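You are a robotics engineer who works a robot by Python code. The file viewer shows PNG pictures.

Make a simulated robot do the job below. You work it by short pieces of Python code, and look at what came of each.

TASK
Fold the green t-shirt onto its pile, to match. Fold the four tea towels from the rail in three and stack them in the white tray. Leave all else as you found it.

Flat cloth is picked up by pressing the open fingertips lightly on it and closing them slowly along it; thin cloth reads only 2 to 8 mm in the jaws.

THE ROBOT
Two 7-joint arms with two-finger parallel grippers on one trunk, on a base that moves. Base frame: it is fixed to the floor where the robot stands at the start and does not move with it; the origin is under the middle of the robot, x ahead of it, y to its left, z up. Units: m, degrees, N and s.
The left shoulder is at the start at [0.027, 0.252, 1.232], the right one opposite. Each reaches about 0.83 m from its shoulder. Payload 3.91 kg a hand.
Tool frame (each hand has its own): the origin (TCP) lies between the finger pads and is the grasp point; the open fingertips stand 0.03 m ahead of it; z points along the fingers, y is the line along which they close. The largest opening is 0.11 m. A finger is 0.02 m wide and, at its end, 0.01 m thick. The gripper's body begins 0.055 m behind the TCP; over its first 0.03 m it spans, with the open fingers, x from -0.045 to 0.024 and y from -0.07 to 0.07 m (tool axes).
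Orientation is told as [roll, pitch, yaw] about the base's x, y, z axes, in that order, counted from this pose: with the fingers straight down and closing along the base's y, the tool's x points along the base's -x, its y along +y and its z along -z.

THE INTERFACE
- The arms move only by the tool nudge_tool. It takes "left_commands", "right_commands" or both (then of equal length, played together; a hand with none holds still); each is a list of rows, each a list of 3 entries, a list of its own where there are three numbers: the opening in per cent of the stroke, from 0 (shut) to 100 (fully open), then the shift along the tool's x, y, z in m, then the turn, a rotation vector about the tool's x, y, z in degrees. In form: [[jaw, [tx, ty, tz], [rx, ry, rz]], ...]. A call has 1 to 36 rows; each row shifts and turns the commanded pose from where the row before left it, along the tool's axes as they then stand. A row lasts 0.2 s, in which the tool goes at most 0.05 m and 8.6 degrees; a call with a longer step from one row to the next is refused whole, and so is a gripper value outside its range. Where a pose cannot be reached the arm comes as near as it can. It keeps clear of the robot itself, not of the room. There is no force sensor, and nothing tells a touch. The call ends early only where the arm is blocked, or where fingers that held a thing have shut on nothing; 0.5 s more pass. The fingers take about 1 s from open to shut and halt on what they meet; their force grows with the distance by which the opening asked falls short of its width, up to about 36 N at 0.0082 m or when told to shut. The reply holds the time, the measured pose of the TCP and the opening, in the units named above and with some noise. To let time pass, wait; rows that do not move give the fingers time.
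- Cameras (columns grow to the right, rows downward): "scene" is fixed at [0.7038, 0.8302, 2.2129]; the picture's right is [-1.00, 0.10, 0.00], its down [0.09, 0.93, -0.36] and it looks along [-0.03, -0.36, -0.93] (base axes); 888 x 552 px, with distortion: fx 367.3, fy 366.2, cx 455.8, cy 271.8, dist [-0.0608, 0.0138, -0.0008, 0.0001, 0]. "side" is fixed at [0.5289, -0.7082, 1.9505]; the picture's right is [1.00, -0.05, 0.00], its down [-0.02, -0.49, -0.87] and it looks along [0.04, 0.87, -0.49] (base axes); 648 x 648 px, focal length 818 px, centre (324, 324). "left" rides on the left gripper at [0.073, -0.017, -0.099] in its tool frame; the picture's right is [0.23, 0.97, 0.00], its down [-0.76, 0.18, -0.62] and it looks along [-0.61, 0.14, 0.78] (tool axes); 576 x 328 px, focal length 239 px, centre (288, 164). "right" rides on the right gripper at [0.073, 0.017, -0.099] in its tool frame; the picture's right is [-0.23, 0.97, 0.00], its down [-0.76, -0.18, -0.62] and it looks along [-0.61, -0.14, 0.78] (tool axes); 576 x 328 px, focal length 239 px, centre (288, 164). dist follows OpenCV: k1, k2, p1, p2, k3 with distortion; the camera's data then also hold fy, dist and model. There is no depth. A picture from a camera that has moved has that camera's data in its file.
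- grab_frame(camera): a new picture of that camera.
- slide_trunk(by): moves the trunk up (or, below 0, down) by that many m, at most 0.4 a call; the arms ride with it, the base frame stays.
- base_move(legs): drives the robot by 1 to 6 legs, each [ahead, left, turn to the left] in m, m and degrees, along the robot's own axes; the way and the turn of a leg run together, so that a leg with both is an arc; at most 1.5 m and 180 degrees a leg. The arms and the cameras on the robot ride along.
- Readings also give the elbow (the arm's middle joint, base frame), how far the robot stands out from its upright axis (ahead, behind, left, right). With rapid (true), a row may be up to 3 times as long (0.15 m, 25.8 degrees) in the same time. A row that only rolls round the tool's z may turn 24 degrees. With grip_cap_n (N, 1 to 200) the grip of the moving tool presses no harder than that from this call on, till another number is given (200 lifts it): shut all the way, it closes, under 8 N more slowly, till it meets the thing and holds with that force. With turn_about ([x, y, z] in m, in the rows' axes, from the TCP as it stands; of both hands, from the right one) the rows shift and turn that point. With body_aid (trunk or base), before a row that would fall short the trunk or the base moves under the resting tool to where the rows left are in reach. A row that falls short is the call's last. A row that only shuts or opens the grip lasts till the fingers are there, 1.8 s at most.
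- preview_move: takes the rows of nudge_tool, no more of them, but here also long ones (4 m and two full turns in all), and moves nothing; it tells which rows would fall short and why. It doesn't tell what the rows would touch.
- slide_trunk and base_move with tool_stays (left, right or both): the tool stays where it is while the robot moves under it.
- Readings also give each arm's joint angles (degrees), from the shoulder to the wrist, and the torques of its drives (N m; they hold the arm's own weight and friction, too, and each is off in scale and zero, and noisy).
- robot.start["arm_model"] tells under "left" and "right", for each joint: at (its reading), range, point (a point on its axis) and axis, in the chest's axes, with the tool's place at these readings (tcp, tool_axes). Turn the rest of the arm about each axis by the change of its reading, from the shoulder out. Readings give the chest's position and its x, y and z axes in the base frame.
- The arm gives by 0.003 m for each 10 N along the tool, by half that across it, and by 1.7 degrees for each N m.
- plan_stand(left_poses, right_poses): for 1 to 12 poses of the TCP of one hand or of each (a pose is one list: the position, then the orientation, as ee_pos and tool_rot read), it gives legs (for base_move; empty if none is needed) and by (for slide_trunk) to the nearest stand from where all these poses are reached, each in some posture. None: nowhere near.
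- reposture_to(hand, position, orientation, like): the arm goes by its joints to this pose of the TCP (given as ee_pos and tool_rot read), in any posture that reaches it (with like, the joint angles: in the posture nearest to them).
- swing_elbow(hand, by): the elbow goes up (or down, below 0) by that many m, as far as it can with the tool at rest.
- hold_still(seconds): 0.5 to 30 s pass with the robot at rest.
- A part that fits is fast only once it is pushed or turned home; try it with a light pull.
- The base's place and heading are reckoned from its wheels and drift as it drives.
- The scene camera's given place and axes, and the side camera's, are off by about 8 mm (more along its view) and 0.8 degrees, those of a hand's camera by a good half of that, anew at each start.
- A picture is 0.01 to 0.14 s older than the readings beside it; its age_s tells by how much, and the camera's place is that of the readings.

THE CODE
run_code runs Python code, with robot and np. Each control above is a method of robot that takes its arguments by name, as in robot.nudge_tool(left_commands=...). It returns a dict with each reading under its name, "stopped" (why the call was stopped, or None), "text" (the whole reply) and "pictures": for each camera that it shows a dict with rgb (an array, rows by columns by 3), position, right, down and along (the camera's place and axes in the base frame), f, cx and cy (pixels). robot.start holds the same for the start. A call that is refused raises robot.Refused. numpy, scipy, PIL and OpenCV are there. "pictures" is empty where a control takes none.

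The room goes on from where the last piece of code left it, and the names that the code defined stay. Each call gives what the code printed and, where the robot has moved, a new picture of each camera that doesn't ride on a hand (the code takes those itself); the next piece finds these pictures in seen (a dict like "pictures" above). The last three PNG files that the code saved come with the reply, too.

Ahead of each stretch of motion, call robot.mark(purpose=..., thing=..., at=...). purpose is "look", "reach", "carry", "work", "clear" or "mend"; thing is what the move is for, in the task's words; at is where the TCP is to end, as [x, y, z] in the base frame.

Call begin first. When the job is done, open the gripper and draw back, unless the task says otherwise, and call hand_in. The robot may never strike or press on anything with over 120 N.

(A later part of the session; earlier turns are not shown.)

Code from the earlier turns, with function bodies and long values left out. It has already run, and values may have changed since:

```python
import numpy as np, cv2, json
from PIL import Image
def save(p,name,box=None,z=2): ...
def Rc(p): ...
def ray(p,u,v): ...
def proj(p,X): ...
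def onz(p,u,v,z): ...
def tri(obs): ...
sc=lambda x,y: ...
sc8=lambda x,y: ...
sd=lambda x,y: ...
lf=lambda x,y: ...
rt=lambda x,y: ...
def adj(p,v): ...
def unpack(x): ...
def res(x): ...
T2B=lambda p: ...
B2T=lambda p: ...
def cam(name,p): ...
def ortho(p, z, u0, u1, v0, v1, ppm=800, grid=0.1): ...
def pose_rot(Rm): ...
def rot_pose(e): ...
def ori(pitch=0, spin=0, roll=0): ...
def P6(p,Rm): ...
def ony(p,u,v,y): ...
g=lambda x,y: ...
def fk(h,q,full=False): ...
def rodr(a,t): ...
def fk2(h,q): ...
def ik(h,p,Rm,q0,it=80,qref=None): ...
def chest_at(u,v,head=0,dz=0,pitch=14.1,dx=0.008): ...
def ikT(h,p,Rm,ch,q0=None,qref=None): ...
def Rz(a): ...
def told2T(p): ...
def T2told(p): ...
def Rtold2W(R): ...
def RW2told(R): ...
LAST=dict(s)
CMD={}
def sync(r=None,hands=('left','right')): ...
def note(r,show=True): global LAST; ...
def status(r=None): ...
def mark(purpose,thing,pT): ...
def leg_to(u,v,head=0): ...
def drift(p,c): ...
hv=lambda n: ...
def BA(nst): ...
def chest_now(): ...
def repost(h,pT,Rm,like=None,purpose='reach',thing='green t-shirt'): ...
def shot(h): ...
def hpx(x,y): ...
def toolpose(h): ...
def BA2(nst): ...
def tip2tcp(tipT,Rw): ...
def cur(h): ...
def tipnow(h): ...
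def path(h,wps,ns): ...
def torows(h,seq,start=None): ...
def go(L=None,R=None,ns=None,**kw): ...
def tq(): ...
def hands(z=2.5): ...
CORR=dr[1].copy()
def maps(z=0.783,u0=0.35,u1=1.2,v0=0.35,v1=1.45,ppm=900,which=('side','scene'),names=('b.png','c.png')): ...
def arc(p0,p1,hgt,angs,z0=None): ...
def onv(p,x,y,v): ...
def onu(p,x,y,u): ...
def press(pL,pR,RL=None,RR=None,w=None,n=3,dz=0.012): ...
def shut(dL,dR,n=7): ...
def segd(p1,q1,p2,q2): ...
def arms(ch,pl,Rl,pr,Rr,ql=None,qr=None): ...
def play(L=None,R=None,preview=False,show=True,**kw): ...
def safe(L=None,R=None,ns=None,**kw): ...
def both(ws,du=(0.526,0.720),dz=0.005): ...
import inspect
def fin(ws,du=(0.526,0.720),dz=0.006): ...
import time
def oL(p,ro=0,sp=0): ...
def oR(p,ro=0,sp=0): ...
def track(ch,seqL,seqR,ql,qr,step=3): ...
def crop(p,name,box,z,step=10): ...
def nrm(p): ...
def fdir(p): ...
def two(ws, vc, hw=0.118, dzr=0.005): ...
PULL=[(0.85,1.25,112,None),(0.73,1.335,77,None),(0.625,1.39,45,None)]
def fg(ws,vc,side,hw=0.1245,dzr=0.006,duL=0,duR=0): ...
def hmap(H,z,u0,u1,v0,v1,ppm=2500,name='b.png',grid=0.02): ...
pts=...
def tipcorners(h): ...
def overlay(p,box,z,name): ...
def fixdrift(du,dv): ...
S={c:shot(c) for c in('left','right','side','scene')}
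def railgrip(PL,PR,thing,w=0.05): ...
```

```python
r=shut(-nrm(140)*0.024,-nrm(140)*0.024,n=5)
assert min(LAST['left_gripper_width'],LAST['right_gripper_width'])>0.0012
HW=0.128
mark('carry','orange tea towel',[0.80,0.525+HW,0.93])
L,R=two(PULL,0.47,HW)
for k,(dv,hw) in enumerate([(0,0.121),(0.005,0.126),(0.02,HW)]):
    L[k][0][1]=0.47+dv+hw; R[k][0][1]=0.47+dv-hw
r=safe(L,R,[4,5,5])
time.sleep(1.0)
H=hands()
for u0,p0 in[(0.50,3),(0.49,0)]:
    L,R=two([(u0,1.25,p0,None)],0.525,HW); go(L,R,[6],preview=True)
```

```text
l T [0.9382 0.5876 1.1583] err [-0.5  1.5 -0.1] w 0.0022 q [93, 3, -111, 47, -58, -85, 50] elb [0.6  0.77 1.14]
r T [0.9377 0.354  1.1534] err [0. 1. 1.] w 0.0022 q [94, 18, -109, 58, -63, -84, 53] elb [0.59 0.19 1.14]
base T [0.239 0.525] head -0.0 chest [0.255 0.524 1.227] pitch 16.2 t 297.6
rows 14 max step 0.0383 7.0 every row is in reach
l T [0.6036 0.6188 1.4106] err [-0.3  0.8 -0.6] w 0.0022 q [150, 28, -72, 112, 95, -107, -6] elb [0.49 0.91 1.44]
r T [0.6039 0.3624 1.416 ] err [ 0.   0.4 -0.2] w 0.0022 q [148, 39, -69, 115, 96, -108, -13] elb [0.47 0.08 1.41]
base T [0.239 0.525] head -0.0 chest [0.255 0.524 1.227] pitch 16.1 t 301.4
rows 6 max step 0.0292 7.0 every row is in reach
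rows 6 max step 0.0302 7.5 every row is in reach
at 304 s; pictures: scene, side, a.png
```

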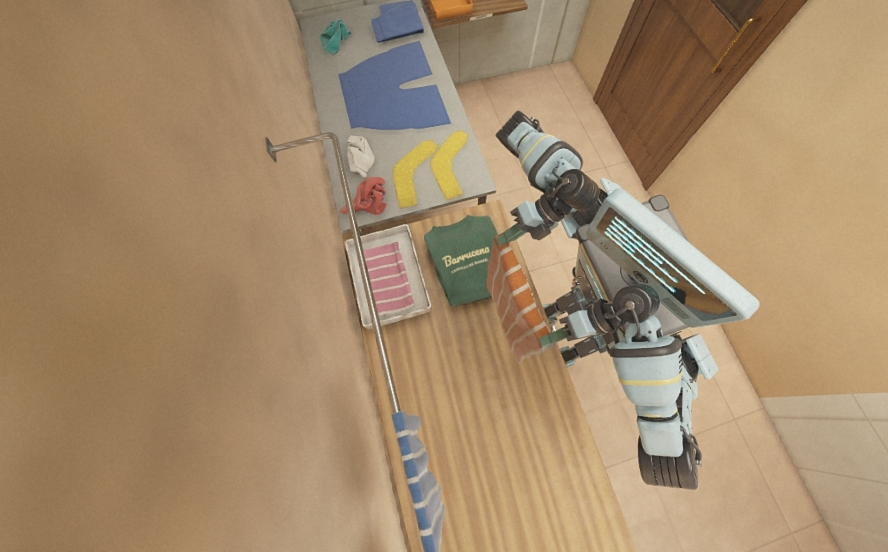

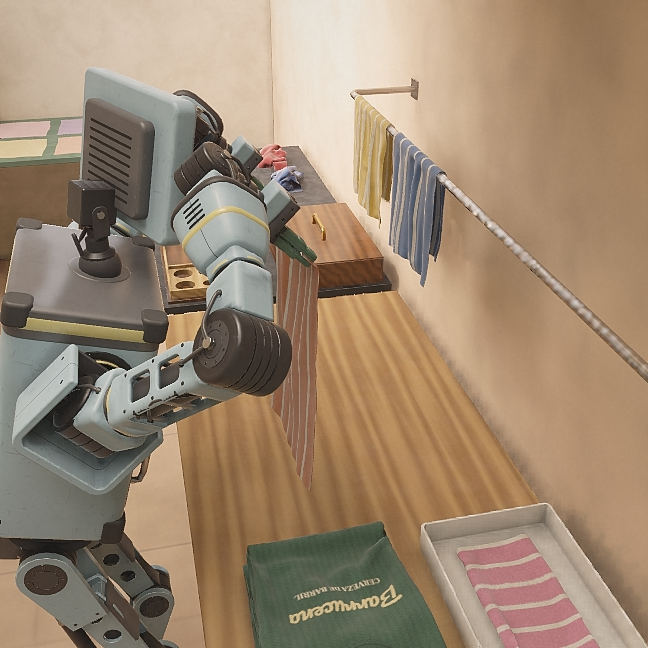

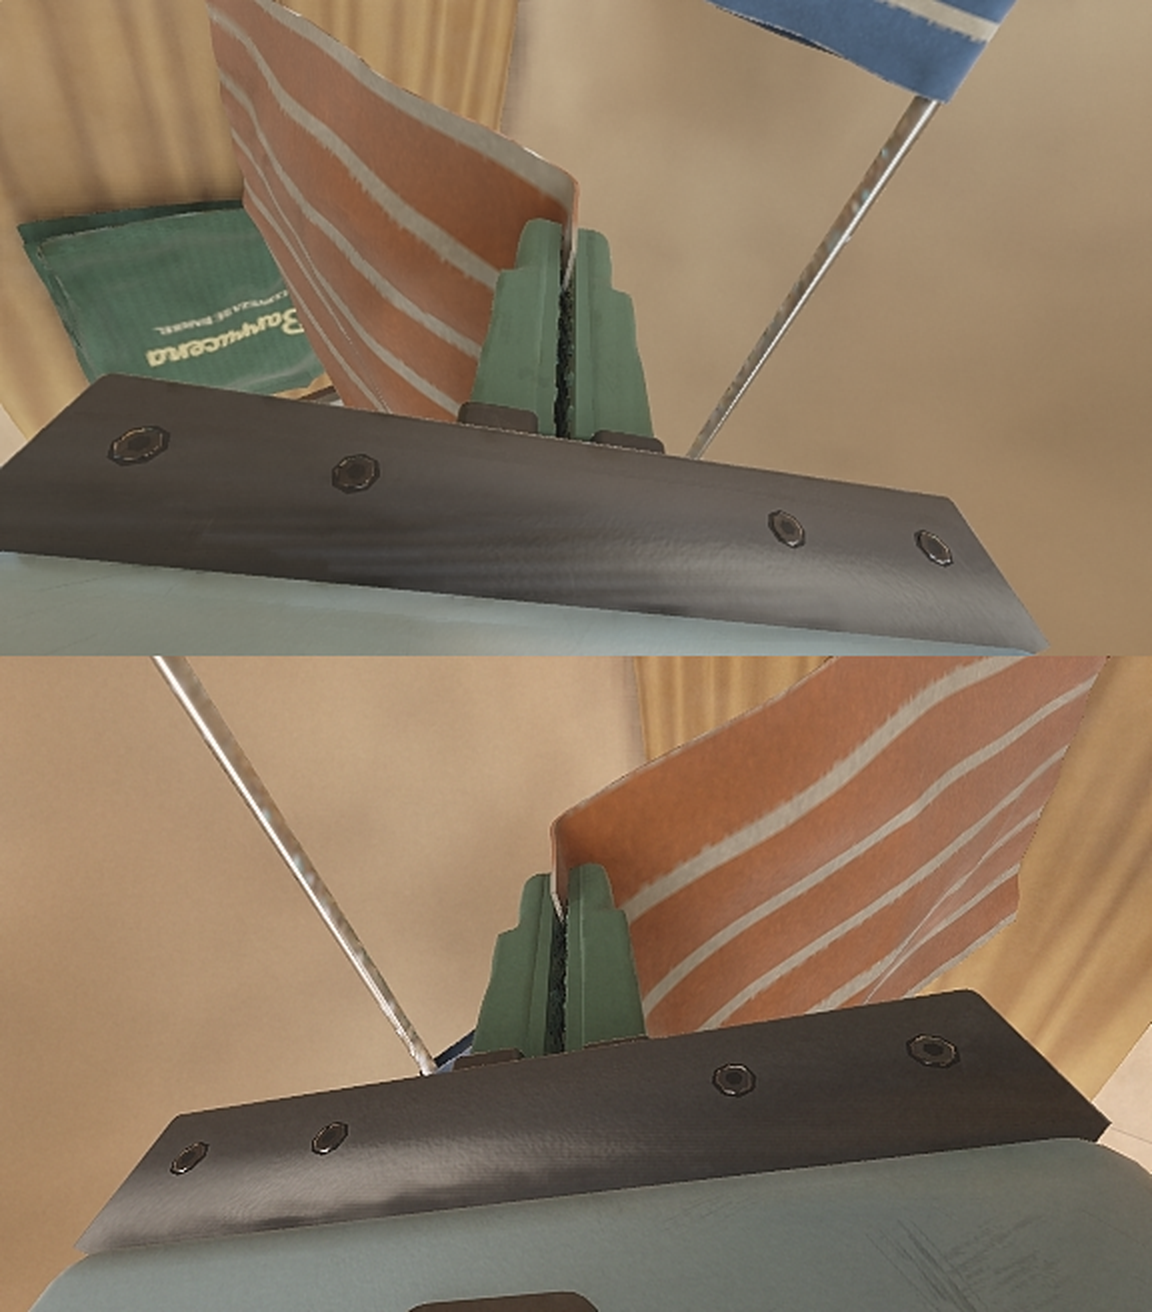

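```python
VC=0.525
L,R=two([(0.49,1.248,0,None)],VC,HW); r=safe(L,R,[6])
time.sleep(1.0)
S={c:shot(c) for c in('side',)}
crop(S['side'],'a.png',(170,380,330,560),6)
```

```text
rows 6 max step 0.0305 7.5 every row is in reach
l T [0.4913 0.653  1.2777] err [ 1.3  0.2 -0.3] w 0.0022 q [140, 37, -74, 125, 134, -101, 7] elb [0.51 0.95 1.39]
r T [0.4905 0.3975 1.2824] err [ 0.4  0.6 -0.6] w 0.0022 q [141, 36, -75, 124, 134, -101, 6] elb [0.5  0.1  1.39]
base T [0.239 0.525] head -0.0 chest [0.254 0.524 1.227] pitch 16.0 t 309.7
at 311 s; pictures: scene, side, a.png
```

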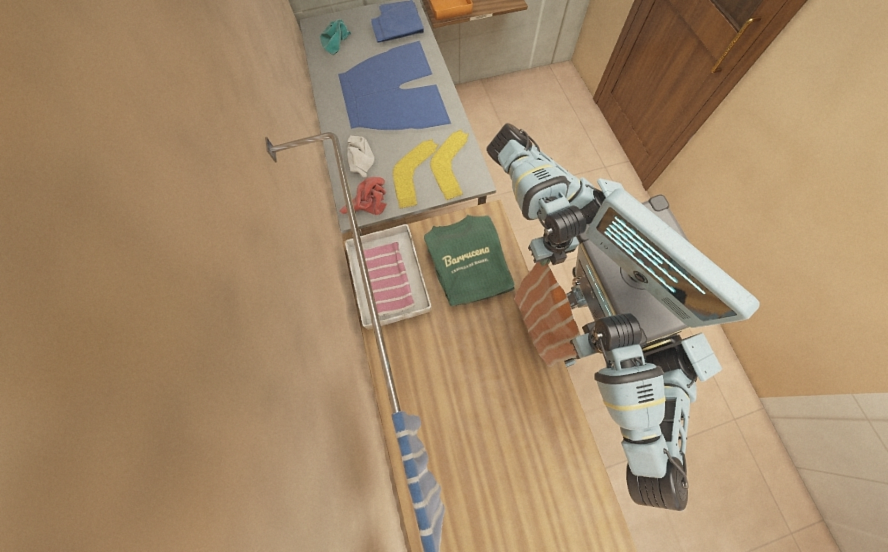

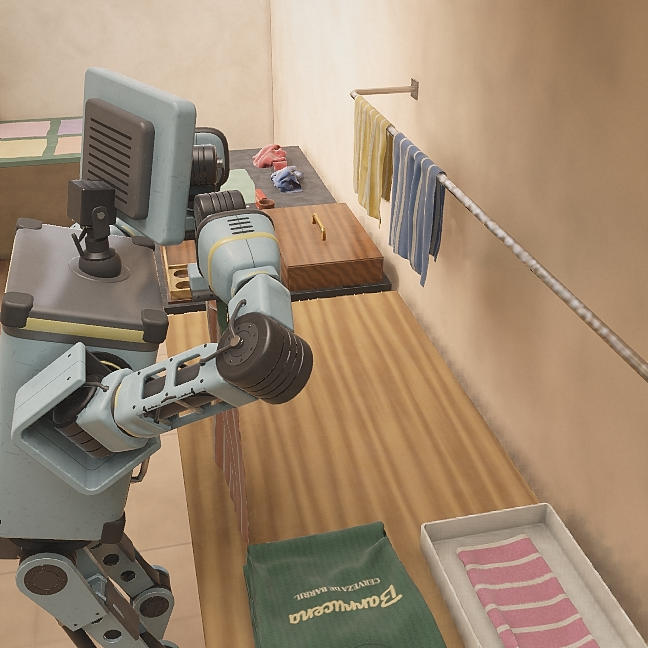

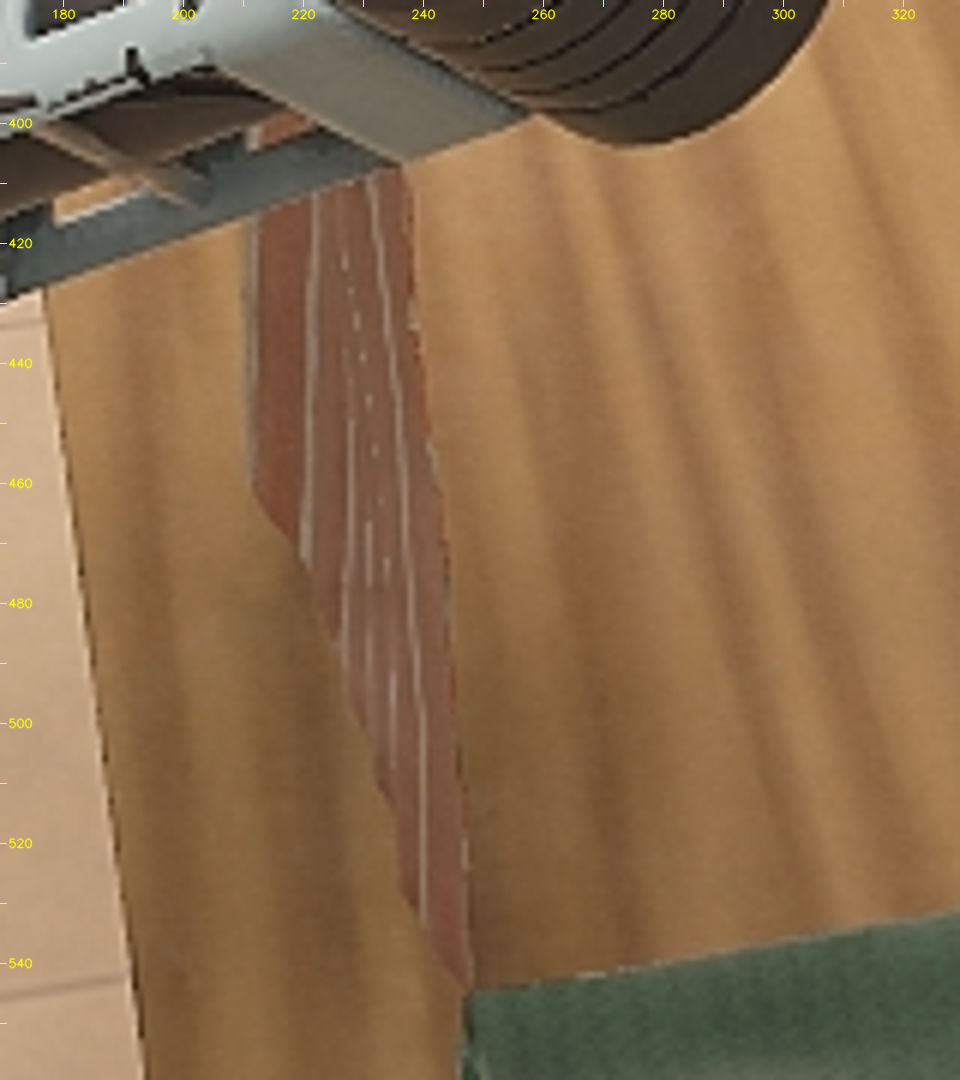

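```python
print(np.round(onv(S['side'],211,461,0.672),3),np.round(onv(S['side'],240,534,0.425),3))
LAY3=[(0.52,1.236,2,None),(0.555,1.212,4,None),(0.585,1.18,6,None),(0.70,1.06,12,None),(0.82,0.895,16,None)]
L,R=two(LAY3,VC,HW)
r=safe(L,R,[1,1,1,5,6])
H=hands()
S=maps(0.78,0.35,1.0,0.25,0.85,1300)
```

```text
[0.467 0.672 0.773] [0.498 0.425 0.779]
rows 14 max step 0.0432 2.0 every row is in reach
l T [0.8121 0.6529 0.9248] err [ 0.4 -0.1  1. ] w 0.0022 q [100, 26, -102, 85, 72, -68, -26] elb [0.58 0.89 1.19]
r T [0.8125 0.3978 0.9298] err [0.6 1.  1. ] w 0.0022 q [101, 25, -102, 84, 72, -68, -26] elb [0.58 0.16 1.19]
base T [0.239 0.525] head -0.0 chest [0.254 0.524 1.228] pitch 15.9 t 316.0
at 316 s; pictures: scene, side, a.png, b.png, c.png
```

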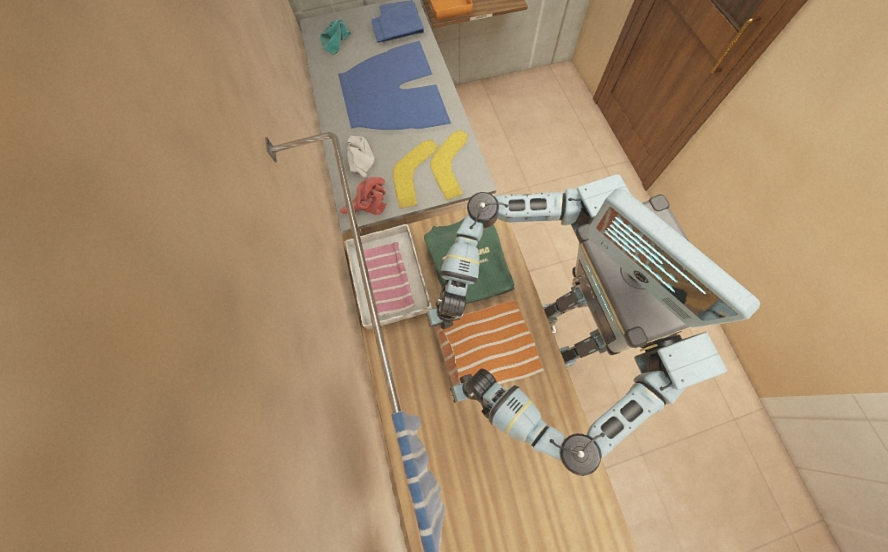

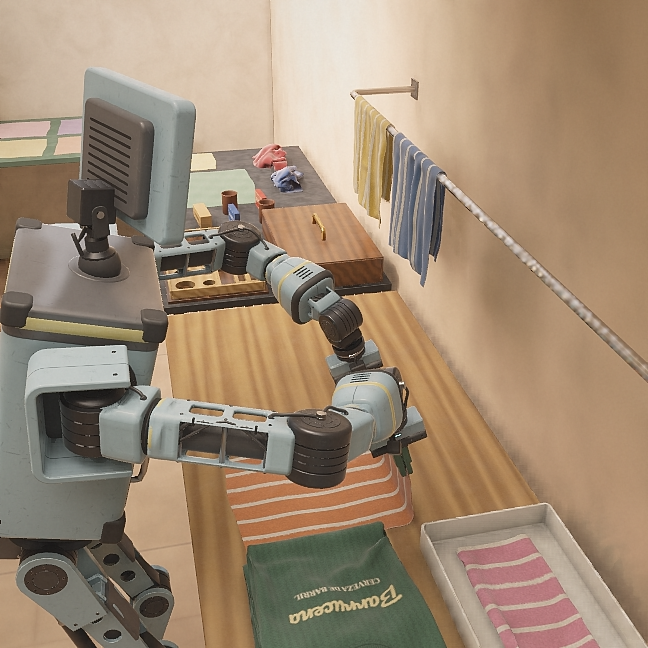

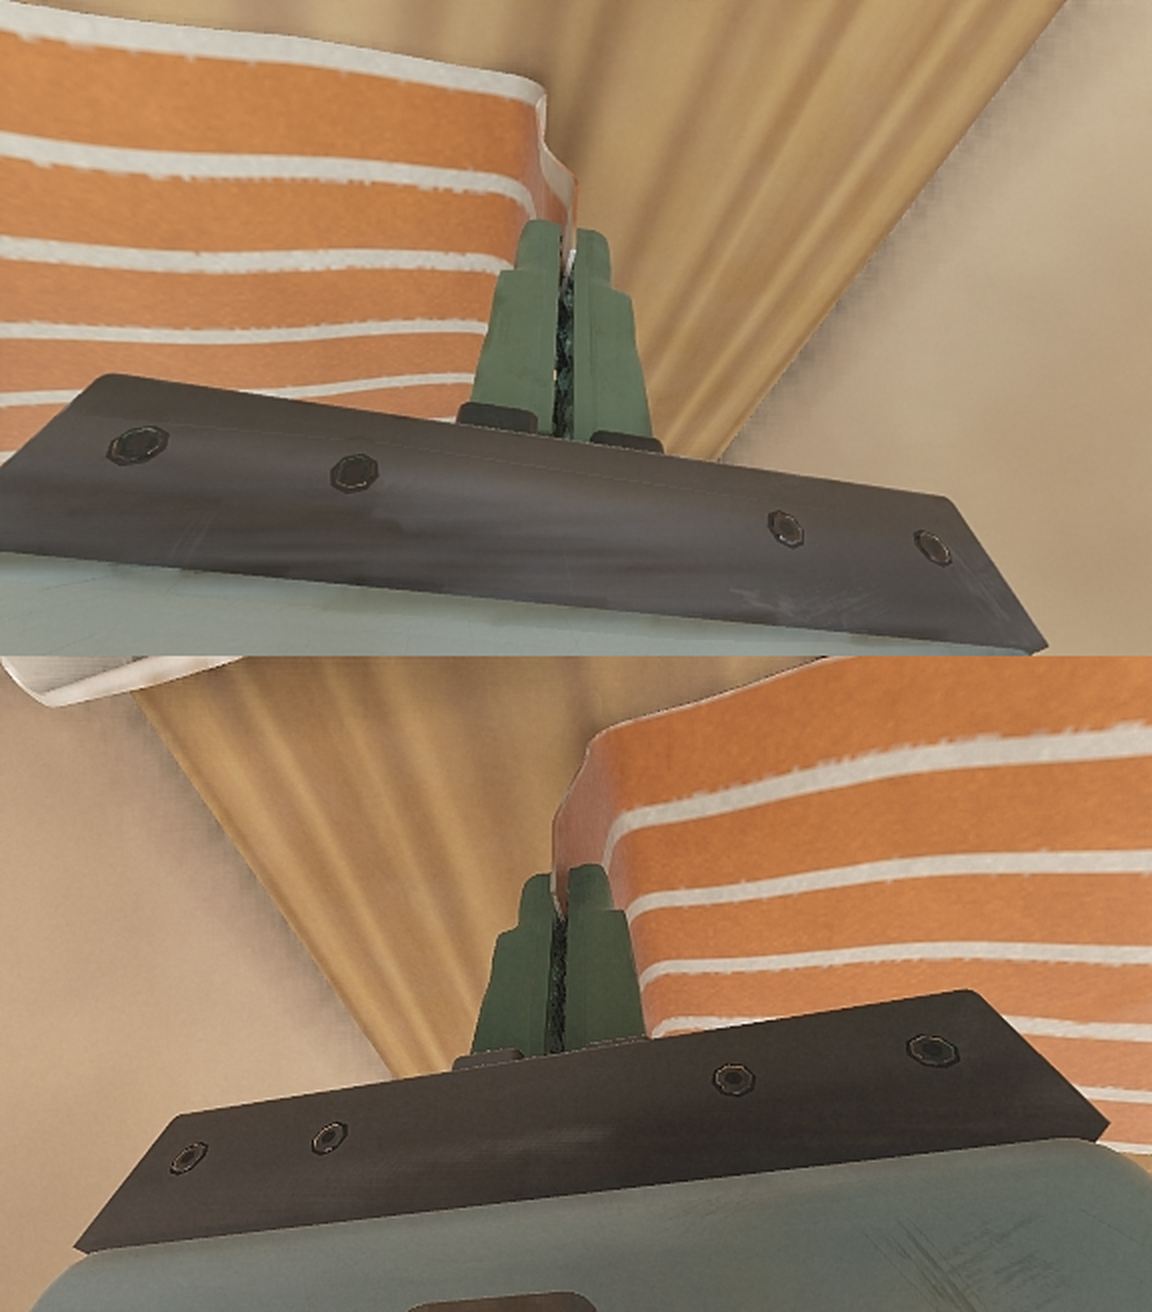

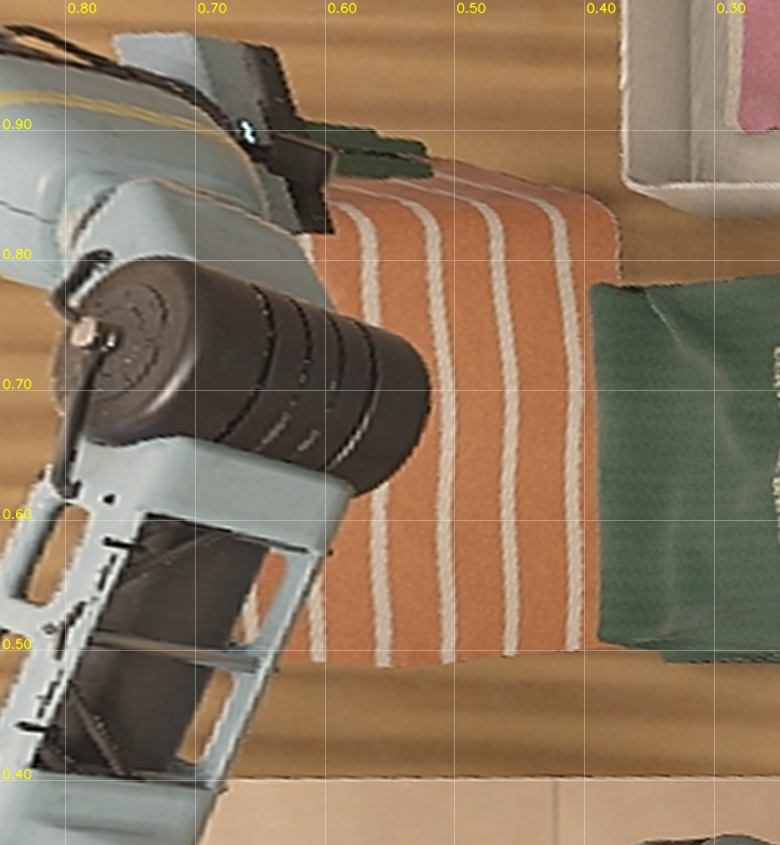

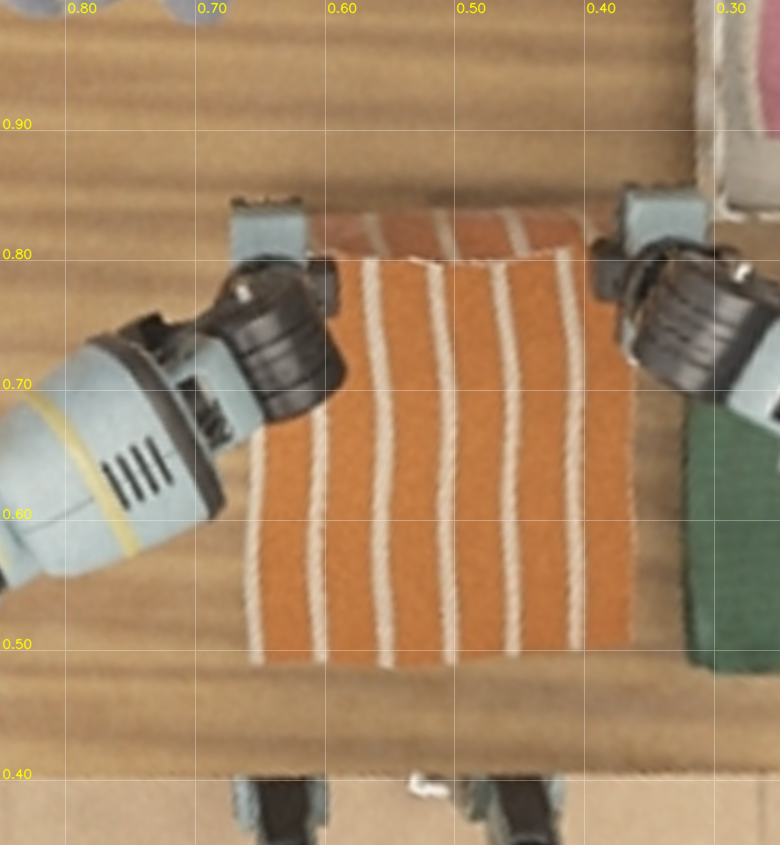

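```python
def fold1(B,vc,thing,sk=0.006,ext=0.184):
    uf=B+ext
    mark('work',thing,[uf-0.018,vc+HW,0.82])
    L,R=fg([(uf+0.133,0.863,20,None),(uf+0.088,0.831,27,None),(uf+0.04,0.805,34,None),(uf,0.795,38,None)],vc,1,hw=HW,duL=-sk,duR=sk)
    safe(L,R,[2,3,3,3]); return uf
UF=fold1(0.4965,0.519,'orange tea towel')
H=hands()
S=maps(0.782,0.4,0.95,0.25,0.8,1500,which=('scene',),names=('c.png',))
```

```text
rows 11 max step 0.0221 2.3 every row is in reach
l T [0.6563 0.6471 0.8194] err [0.3 0.1 0.8] w 0.0022 q [84, 32, -115, 117, 15, -77, 18] elb [0.55 0.93 1.1 ]
r T [0.6686 0.3915 0.825 ] err [0.4 0.6 0.4] w 0.0022 q [86, 33, -115, 116, 17, -74, 17] elb [0.54 0.11 1.11]
base T [0.239 0.525] head -0.0 chest [0.254 0.524 1.227] pitch 16.0 t 319.2
at 319 s; pictures: scene, side, a.png, c.png
```

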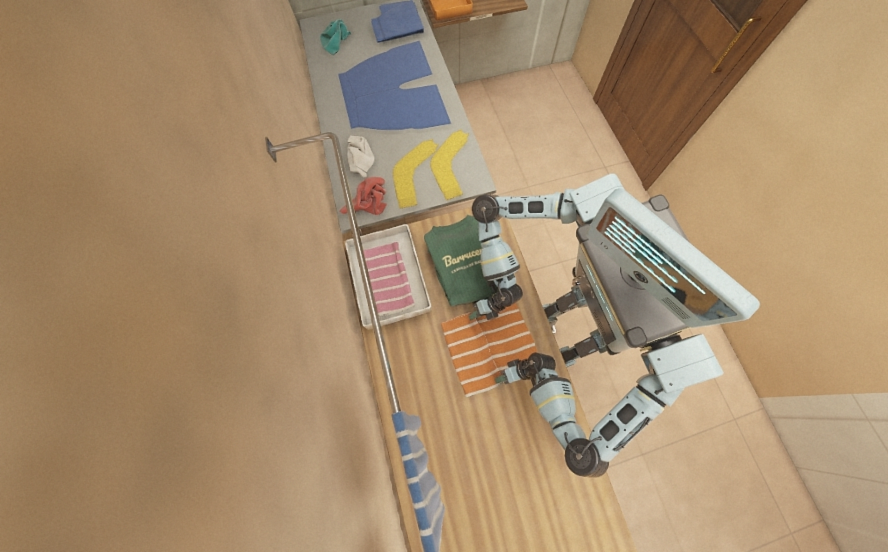

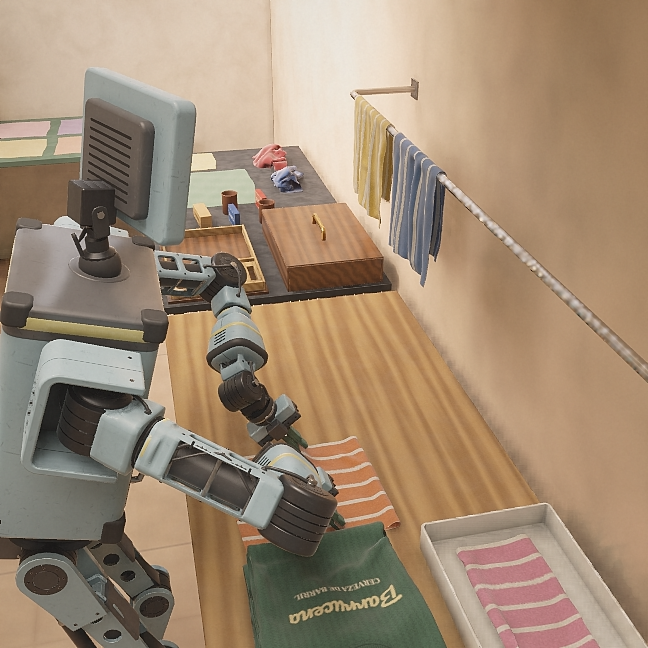

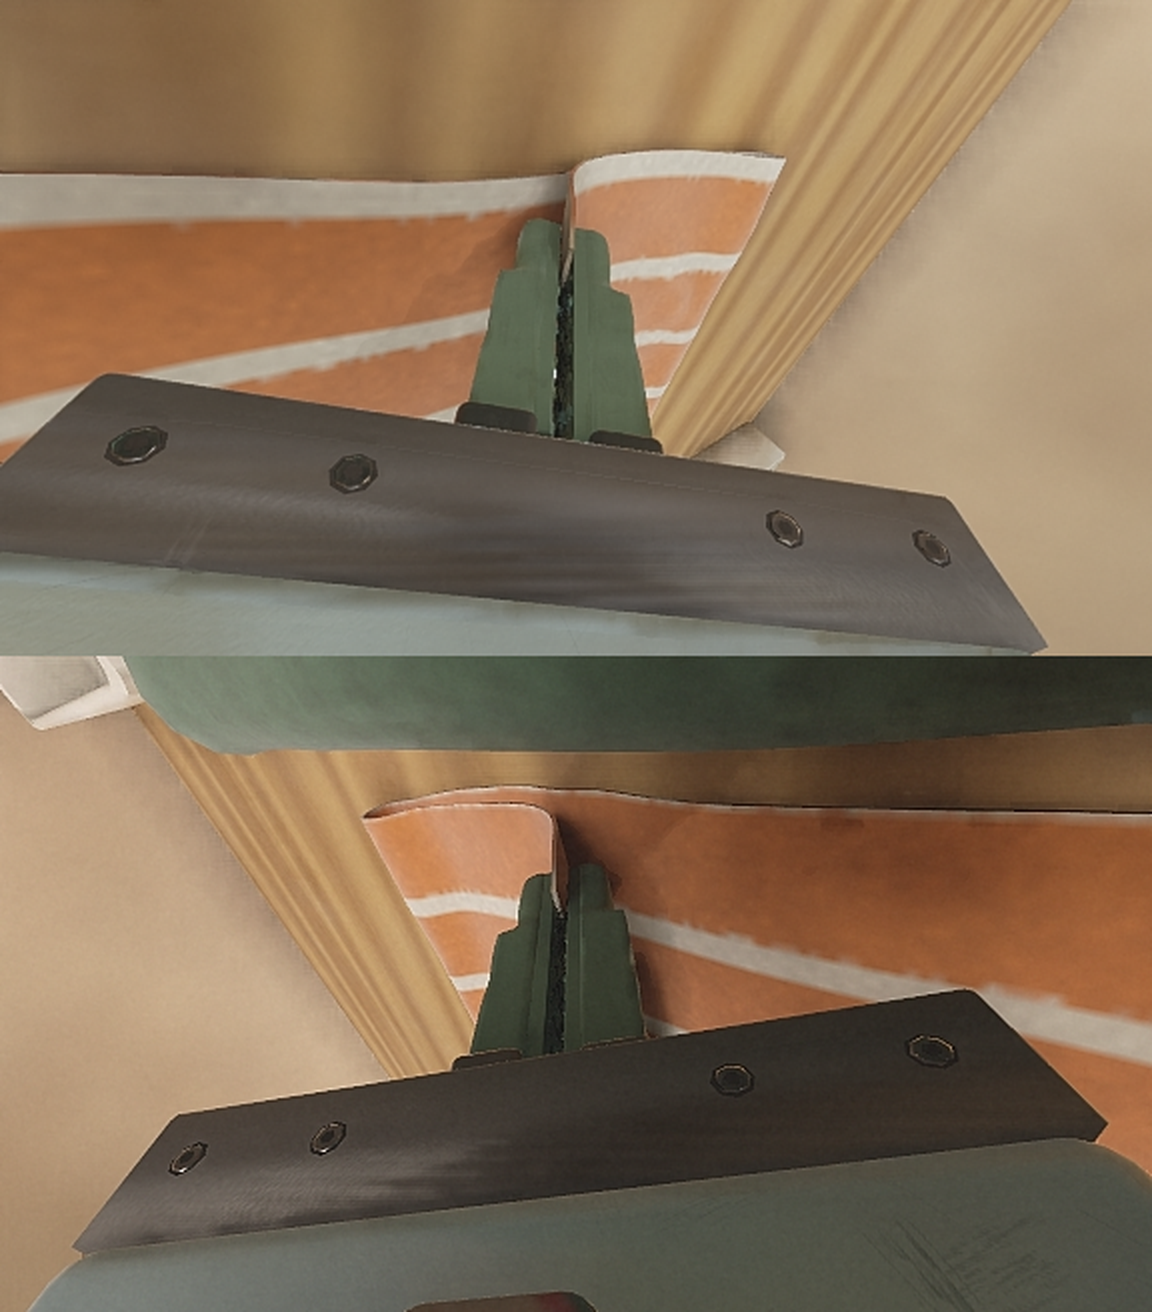

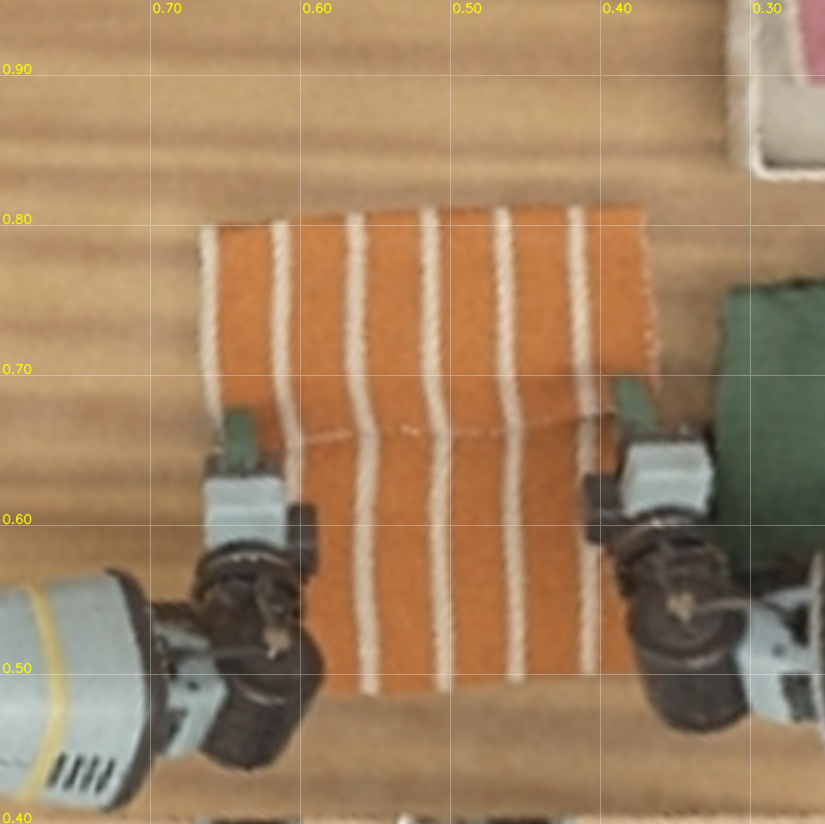

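```python
def toB(uf,vc,B,vcB,thing,sk=0.006):
    mark('reach',thing,[B+0.012,vcB+0.133,0.835])
    L,R=fg([(uf,0.796,28,0.012),(uf-0.002,0.792,14,0.025),(uf-0.007,0.787,2,0.032),(uf-0.04,0.786,0,0.036)],vc,1,hw=HW,duL=-sk,duR=sk)
    L2,R2=fg([(uf-0.095,0.803,0,0.04),(B+0.036,0.80,1.5,0.044)],vcB,1,hw=0.133,duL=-0.002,duR=0.002)
    safe(L+L2,R+R2,[2,2,2,2,2,2])
toB(UF,0.519,0.4965,0.511,'orange tea towel')
H=hands()
def hmap(H,z,u0,u1,v0,v1,ppm=2500,name='b.png',grid=0.02):
    Image.fromarray(np.hstack([ortho(H['left'],z,u0,u1,v1-0.2,v1,ppm,grid),ortho(H['right'],z+0.006,u0,u1,v0,v0+0.2,ppm,grid)])).save(name)
hmap(H,0.777,0.42,0.74,0.32,0.70)
```

```text
rows 12 max step 0.0339 7.0 every row is in reach
l T [0.5073 0.6436 0.8294] err [-0.3 -0.5 -0. ] w 0.0442 q [86, 34, -113, 128, 53, -76, 14] elb [0.55 0.93 1.11]
r T [0.5124 0.3782 0.8354] err [ 0.6  0.3 -0. ] w 0.0442 q [89, 38, -115, 130, 54, -74, 11] elb [0.54 0.09 1.13]
base T [0.239 0.525] head -0.0 chest [0.254 0.524 1.227] pitch 16.0 t 322.1
at 322 s; pictures: scene, side, a.png, b.png
```

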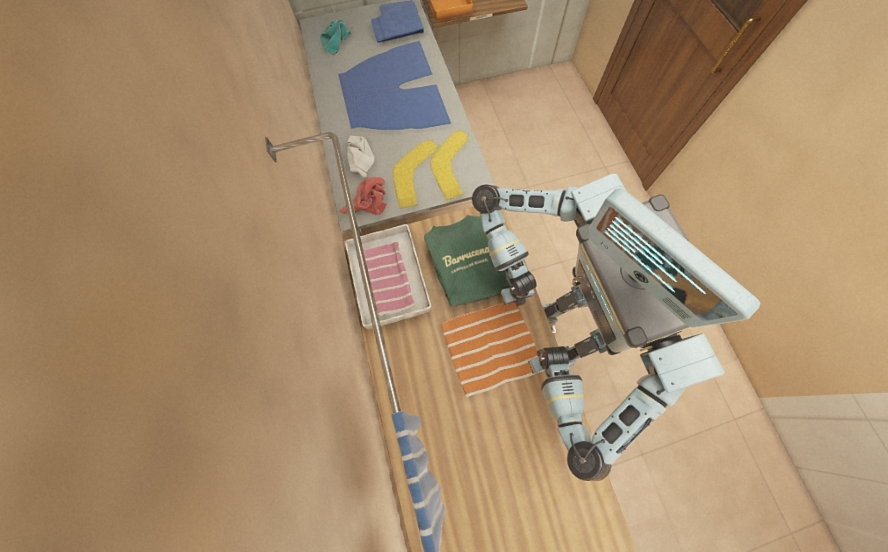

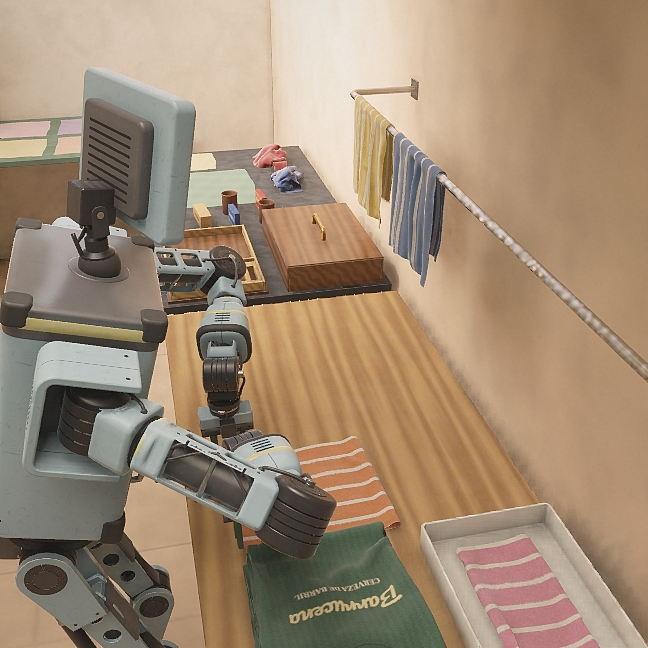

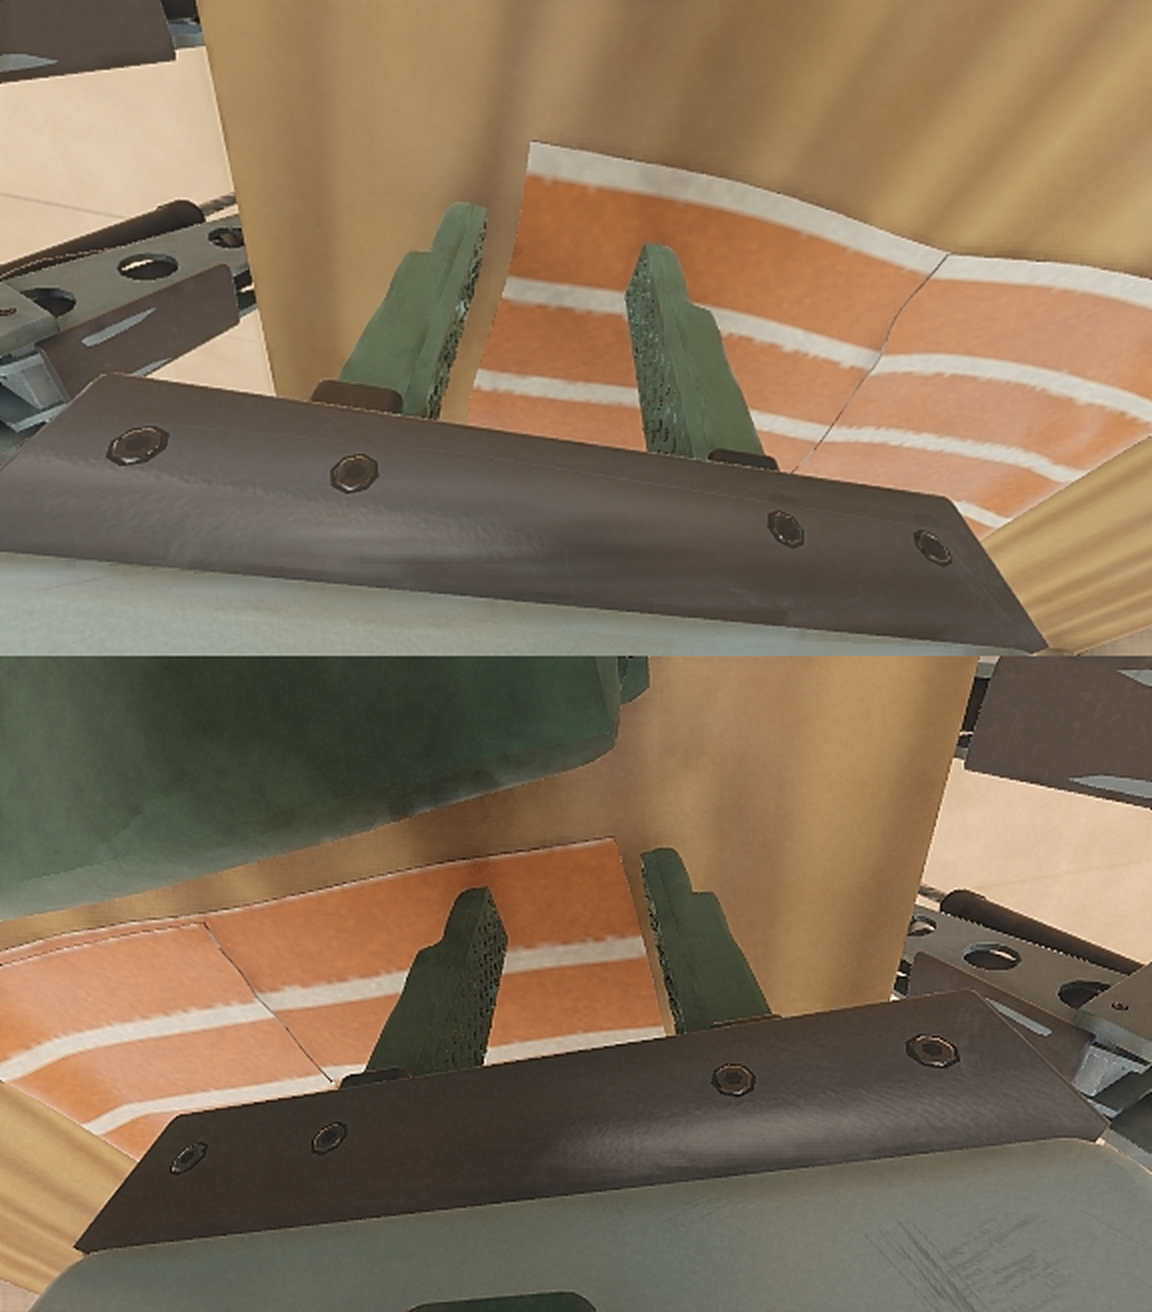

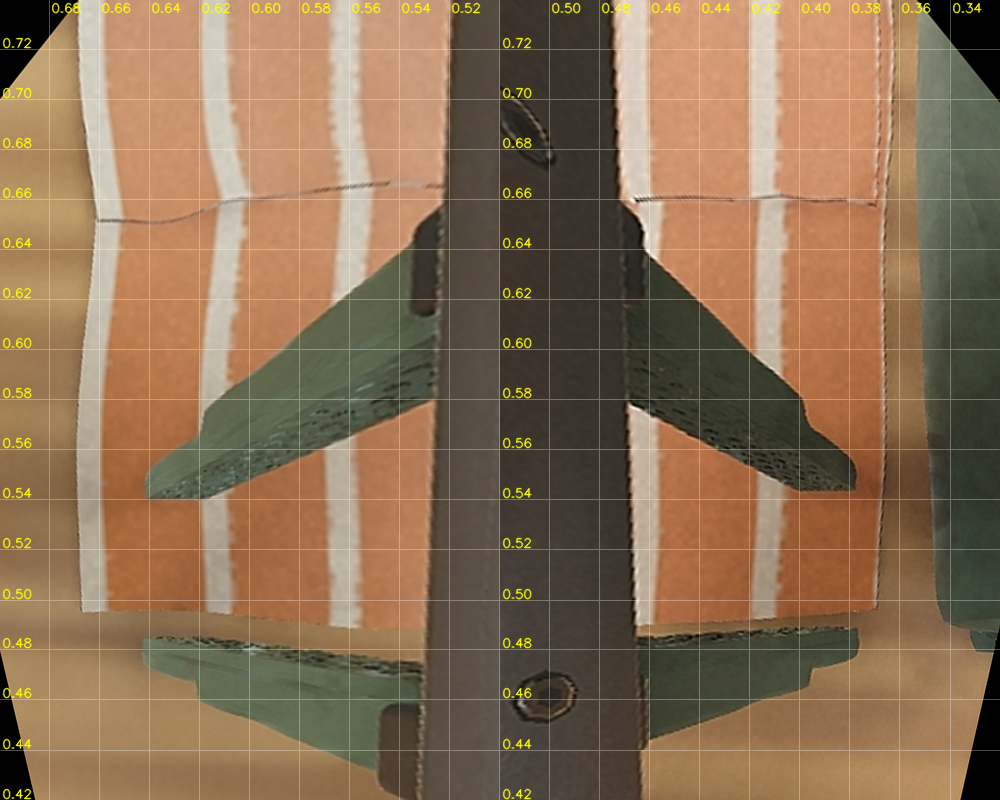

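```python
def pinchB(BL,BR,vL,vR,span=0.042,w=0.049):
    L=[([BL+span-w/2,vL,0.787],oL(1.5),w),([BL+span-w/2,vL,0.7752],None,None)]
    R=[([BR+span-w/2,vR,0.7933],oR(1.5),w),([BR+span-w/2,vR,0.7815],None,None)]
    go(L,R,[1,2],show=False)
    ez={h:round(float(LAST[h+'_ee_pos'][2]-CMD[h][0][2])*1000,1) for h in CMD}; print('press',ez)
    return ez
ez=pinchB(0.496,0.496,0.652,0.384)
if min(ez.values())>0.9:
    d=np.array([0.0228,0,0.0003]); r=shut(d,d,n=7)
H=hands()
```

```text
press {'left': 2.3, 'right': 1.8}
l T [0.5353 0.6518 0.8079] err [-0.2 -0.3  2.4] w 0.0082 q [85, 34, -113, 122, 54, -72, 8] elb [0.54 0.94 1.11]
r T [0.5354 0.3852 0.8137] err [-0.3  1.2  1.9] w 0.0079 q [87, 36, -114, 123, 55, -71, 7] elb [0.54 0.1  1.12]
base T [0.239 0.525] head -0.0 chest [0.254 0.524 1.227] pitch 16.0 t 330.1
at 330 s; pictures: scene, side, a.png
```

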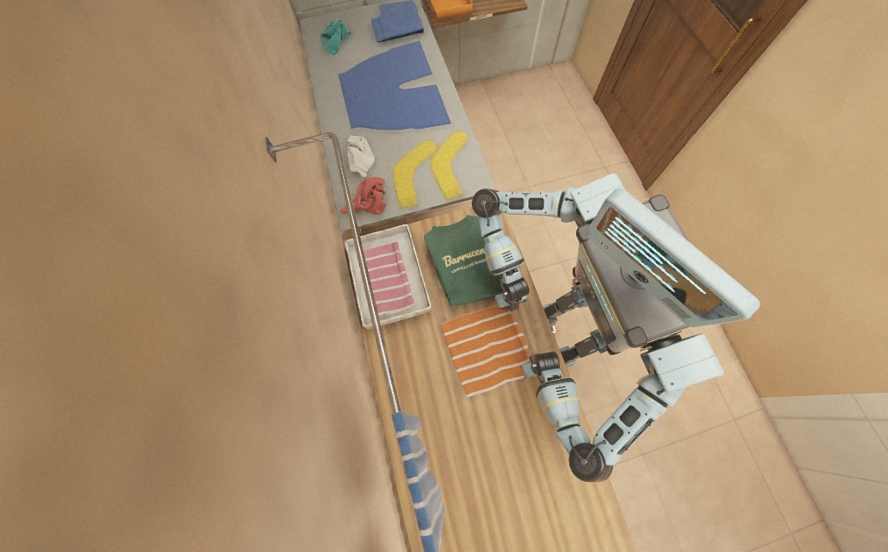

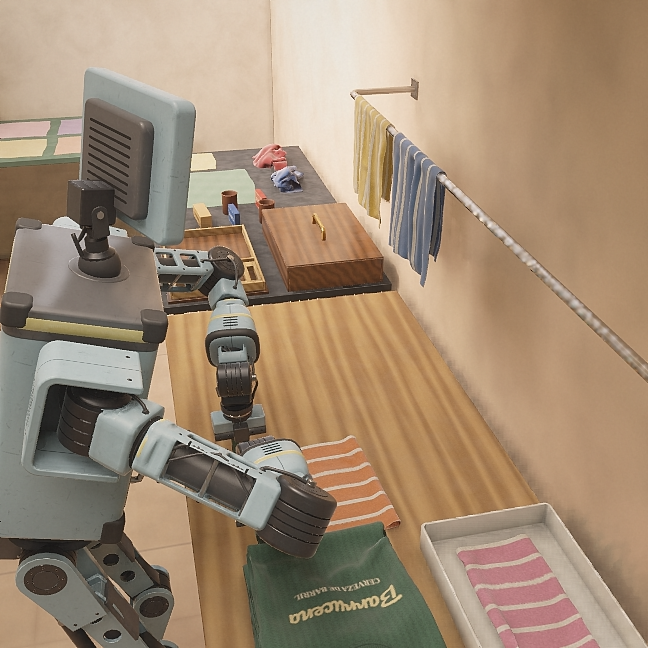

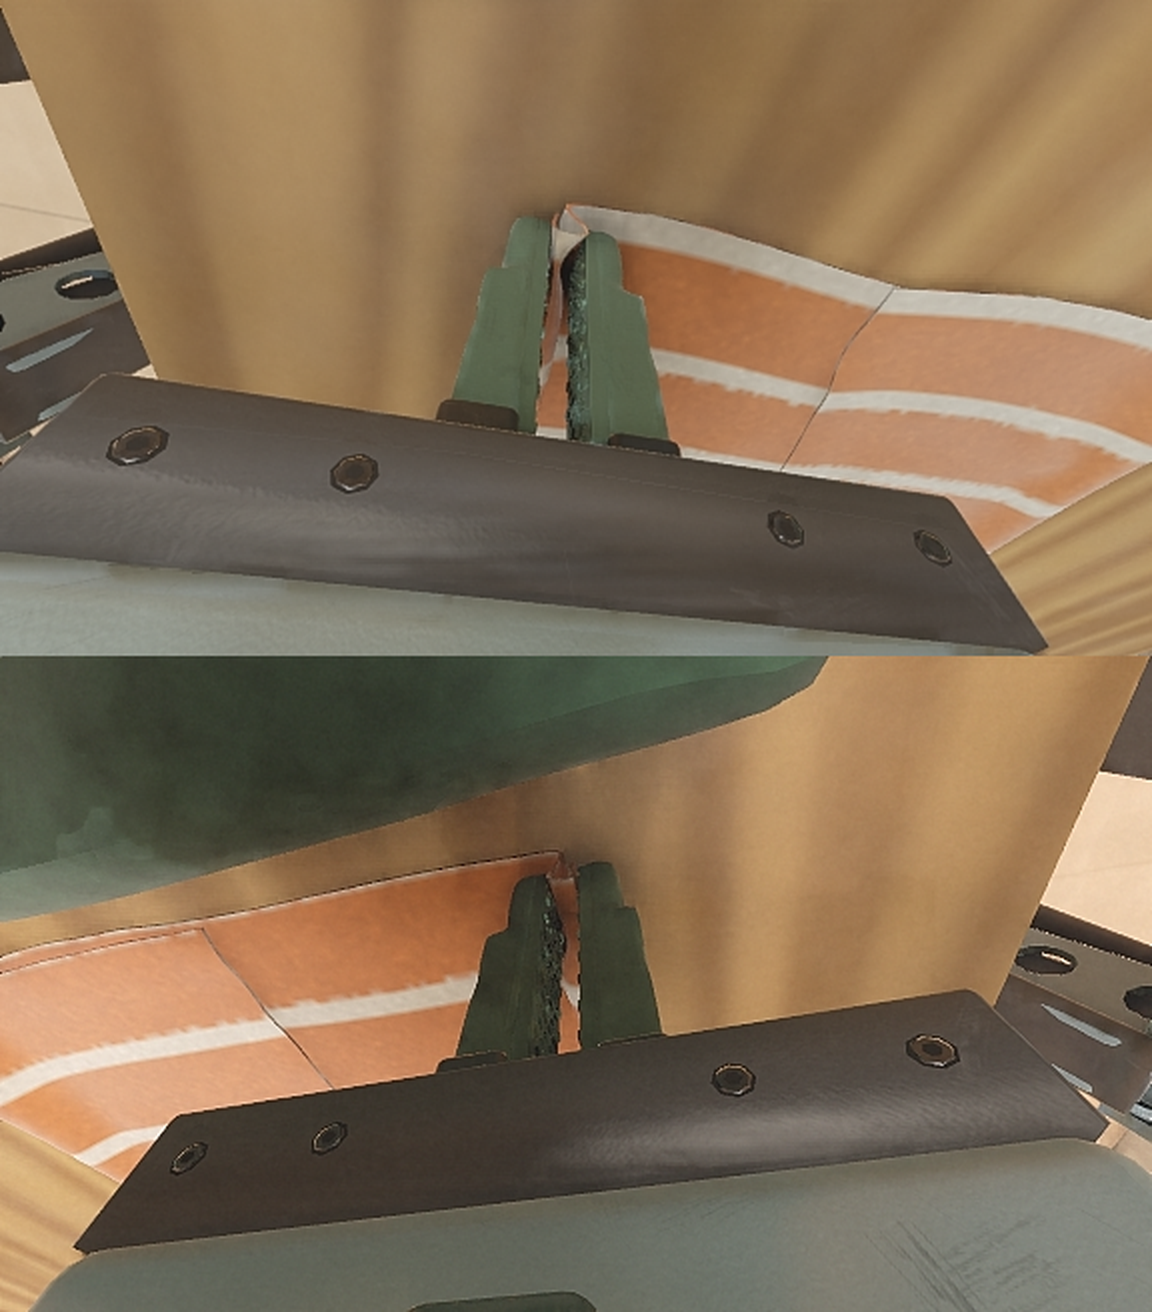

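```python
def fold2(u0,u1,vc,hw,thing,duL=0,duR=0):
    mark('work',thing,[u1+0.006,vc+hw,0.82]); D=u1-u0
    L,R=fg([(u0+0.05*D,0.805,0,None),(u0+0.333*D,0.843,-4,None),(u0+0.68*D,0.837,-8,None),(u0+0.905*D,0.808,-11,None),(u1,0.792,-12,None)],vc,1,hw=hw,duL=duL,duR=duR)
    safe(L,R,[2,3,3,2,2])
fold2(0.536,0.762,0.521,0.1335,'orange tea towel')
H=hands()
S=maps(0.784,0.5,0.95,0.3,0.75,2000,which=('scene',),names=('c.png',))
```

```text
rows 12 max step 0.0316 1.5 every row is in reach
l T [0.7687 0.655  0.8219] err [0.4 0.6 0.6] w 0.0077 q [89, 16, -101, 59, 92, -77, -47] elb [0.59 0.84 1.12]
r T [0.7684 0.3878 0.8274] err [0.1 0.3 0.1] w 0.0077 q [90, 16, -101, 59, 93, -78, -47] elb [0.59 0.21 1.13]
base T [0.239 0.525] head -0.0 chest [0.254 0.524 1.228] pitch 16.0 t 333.6
at 334 s; pictures: scene, side, a.png, c.png
```

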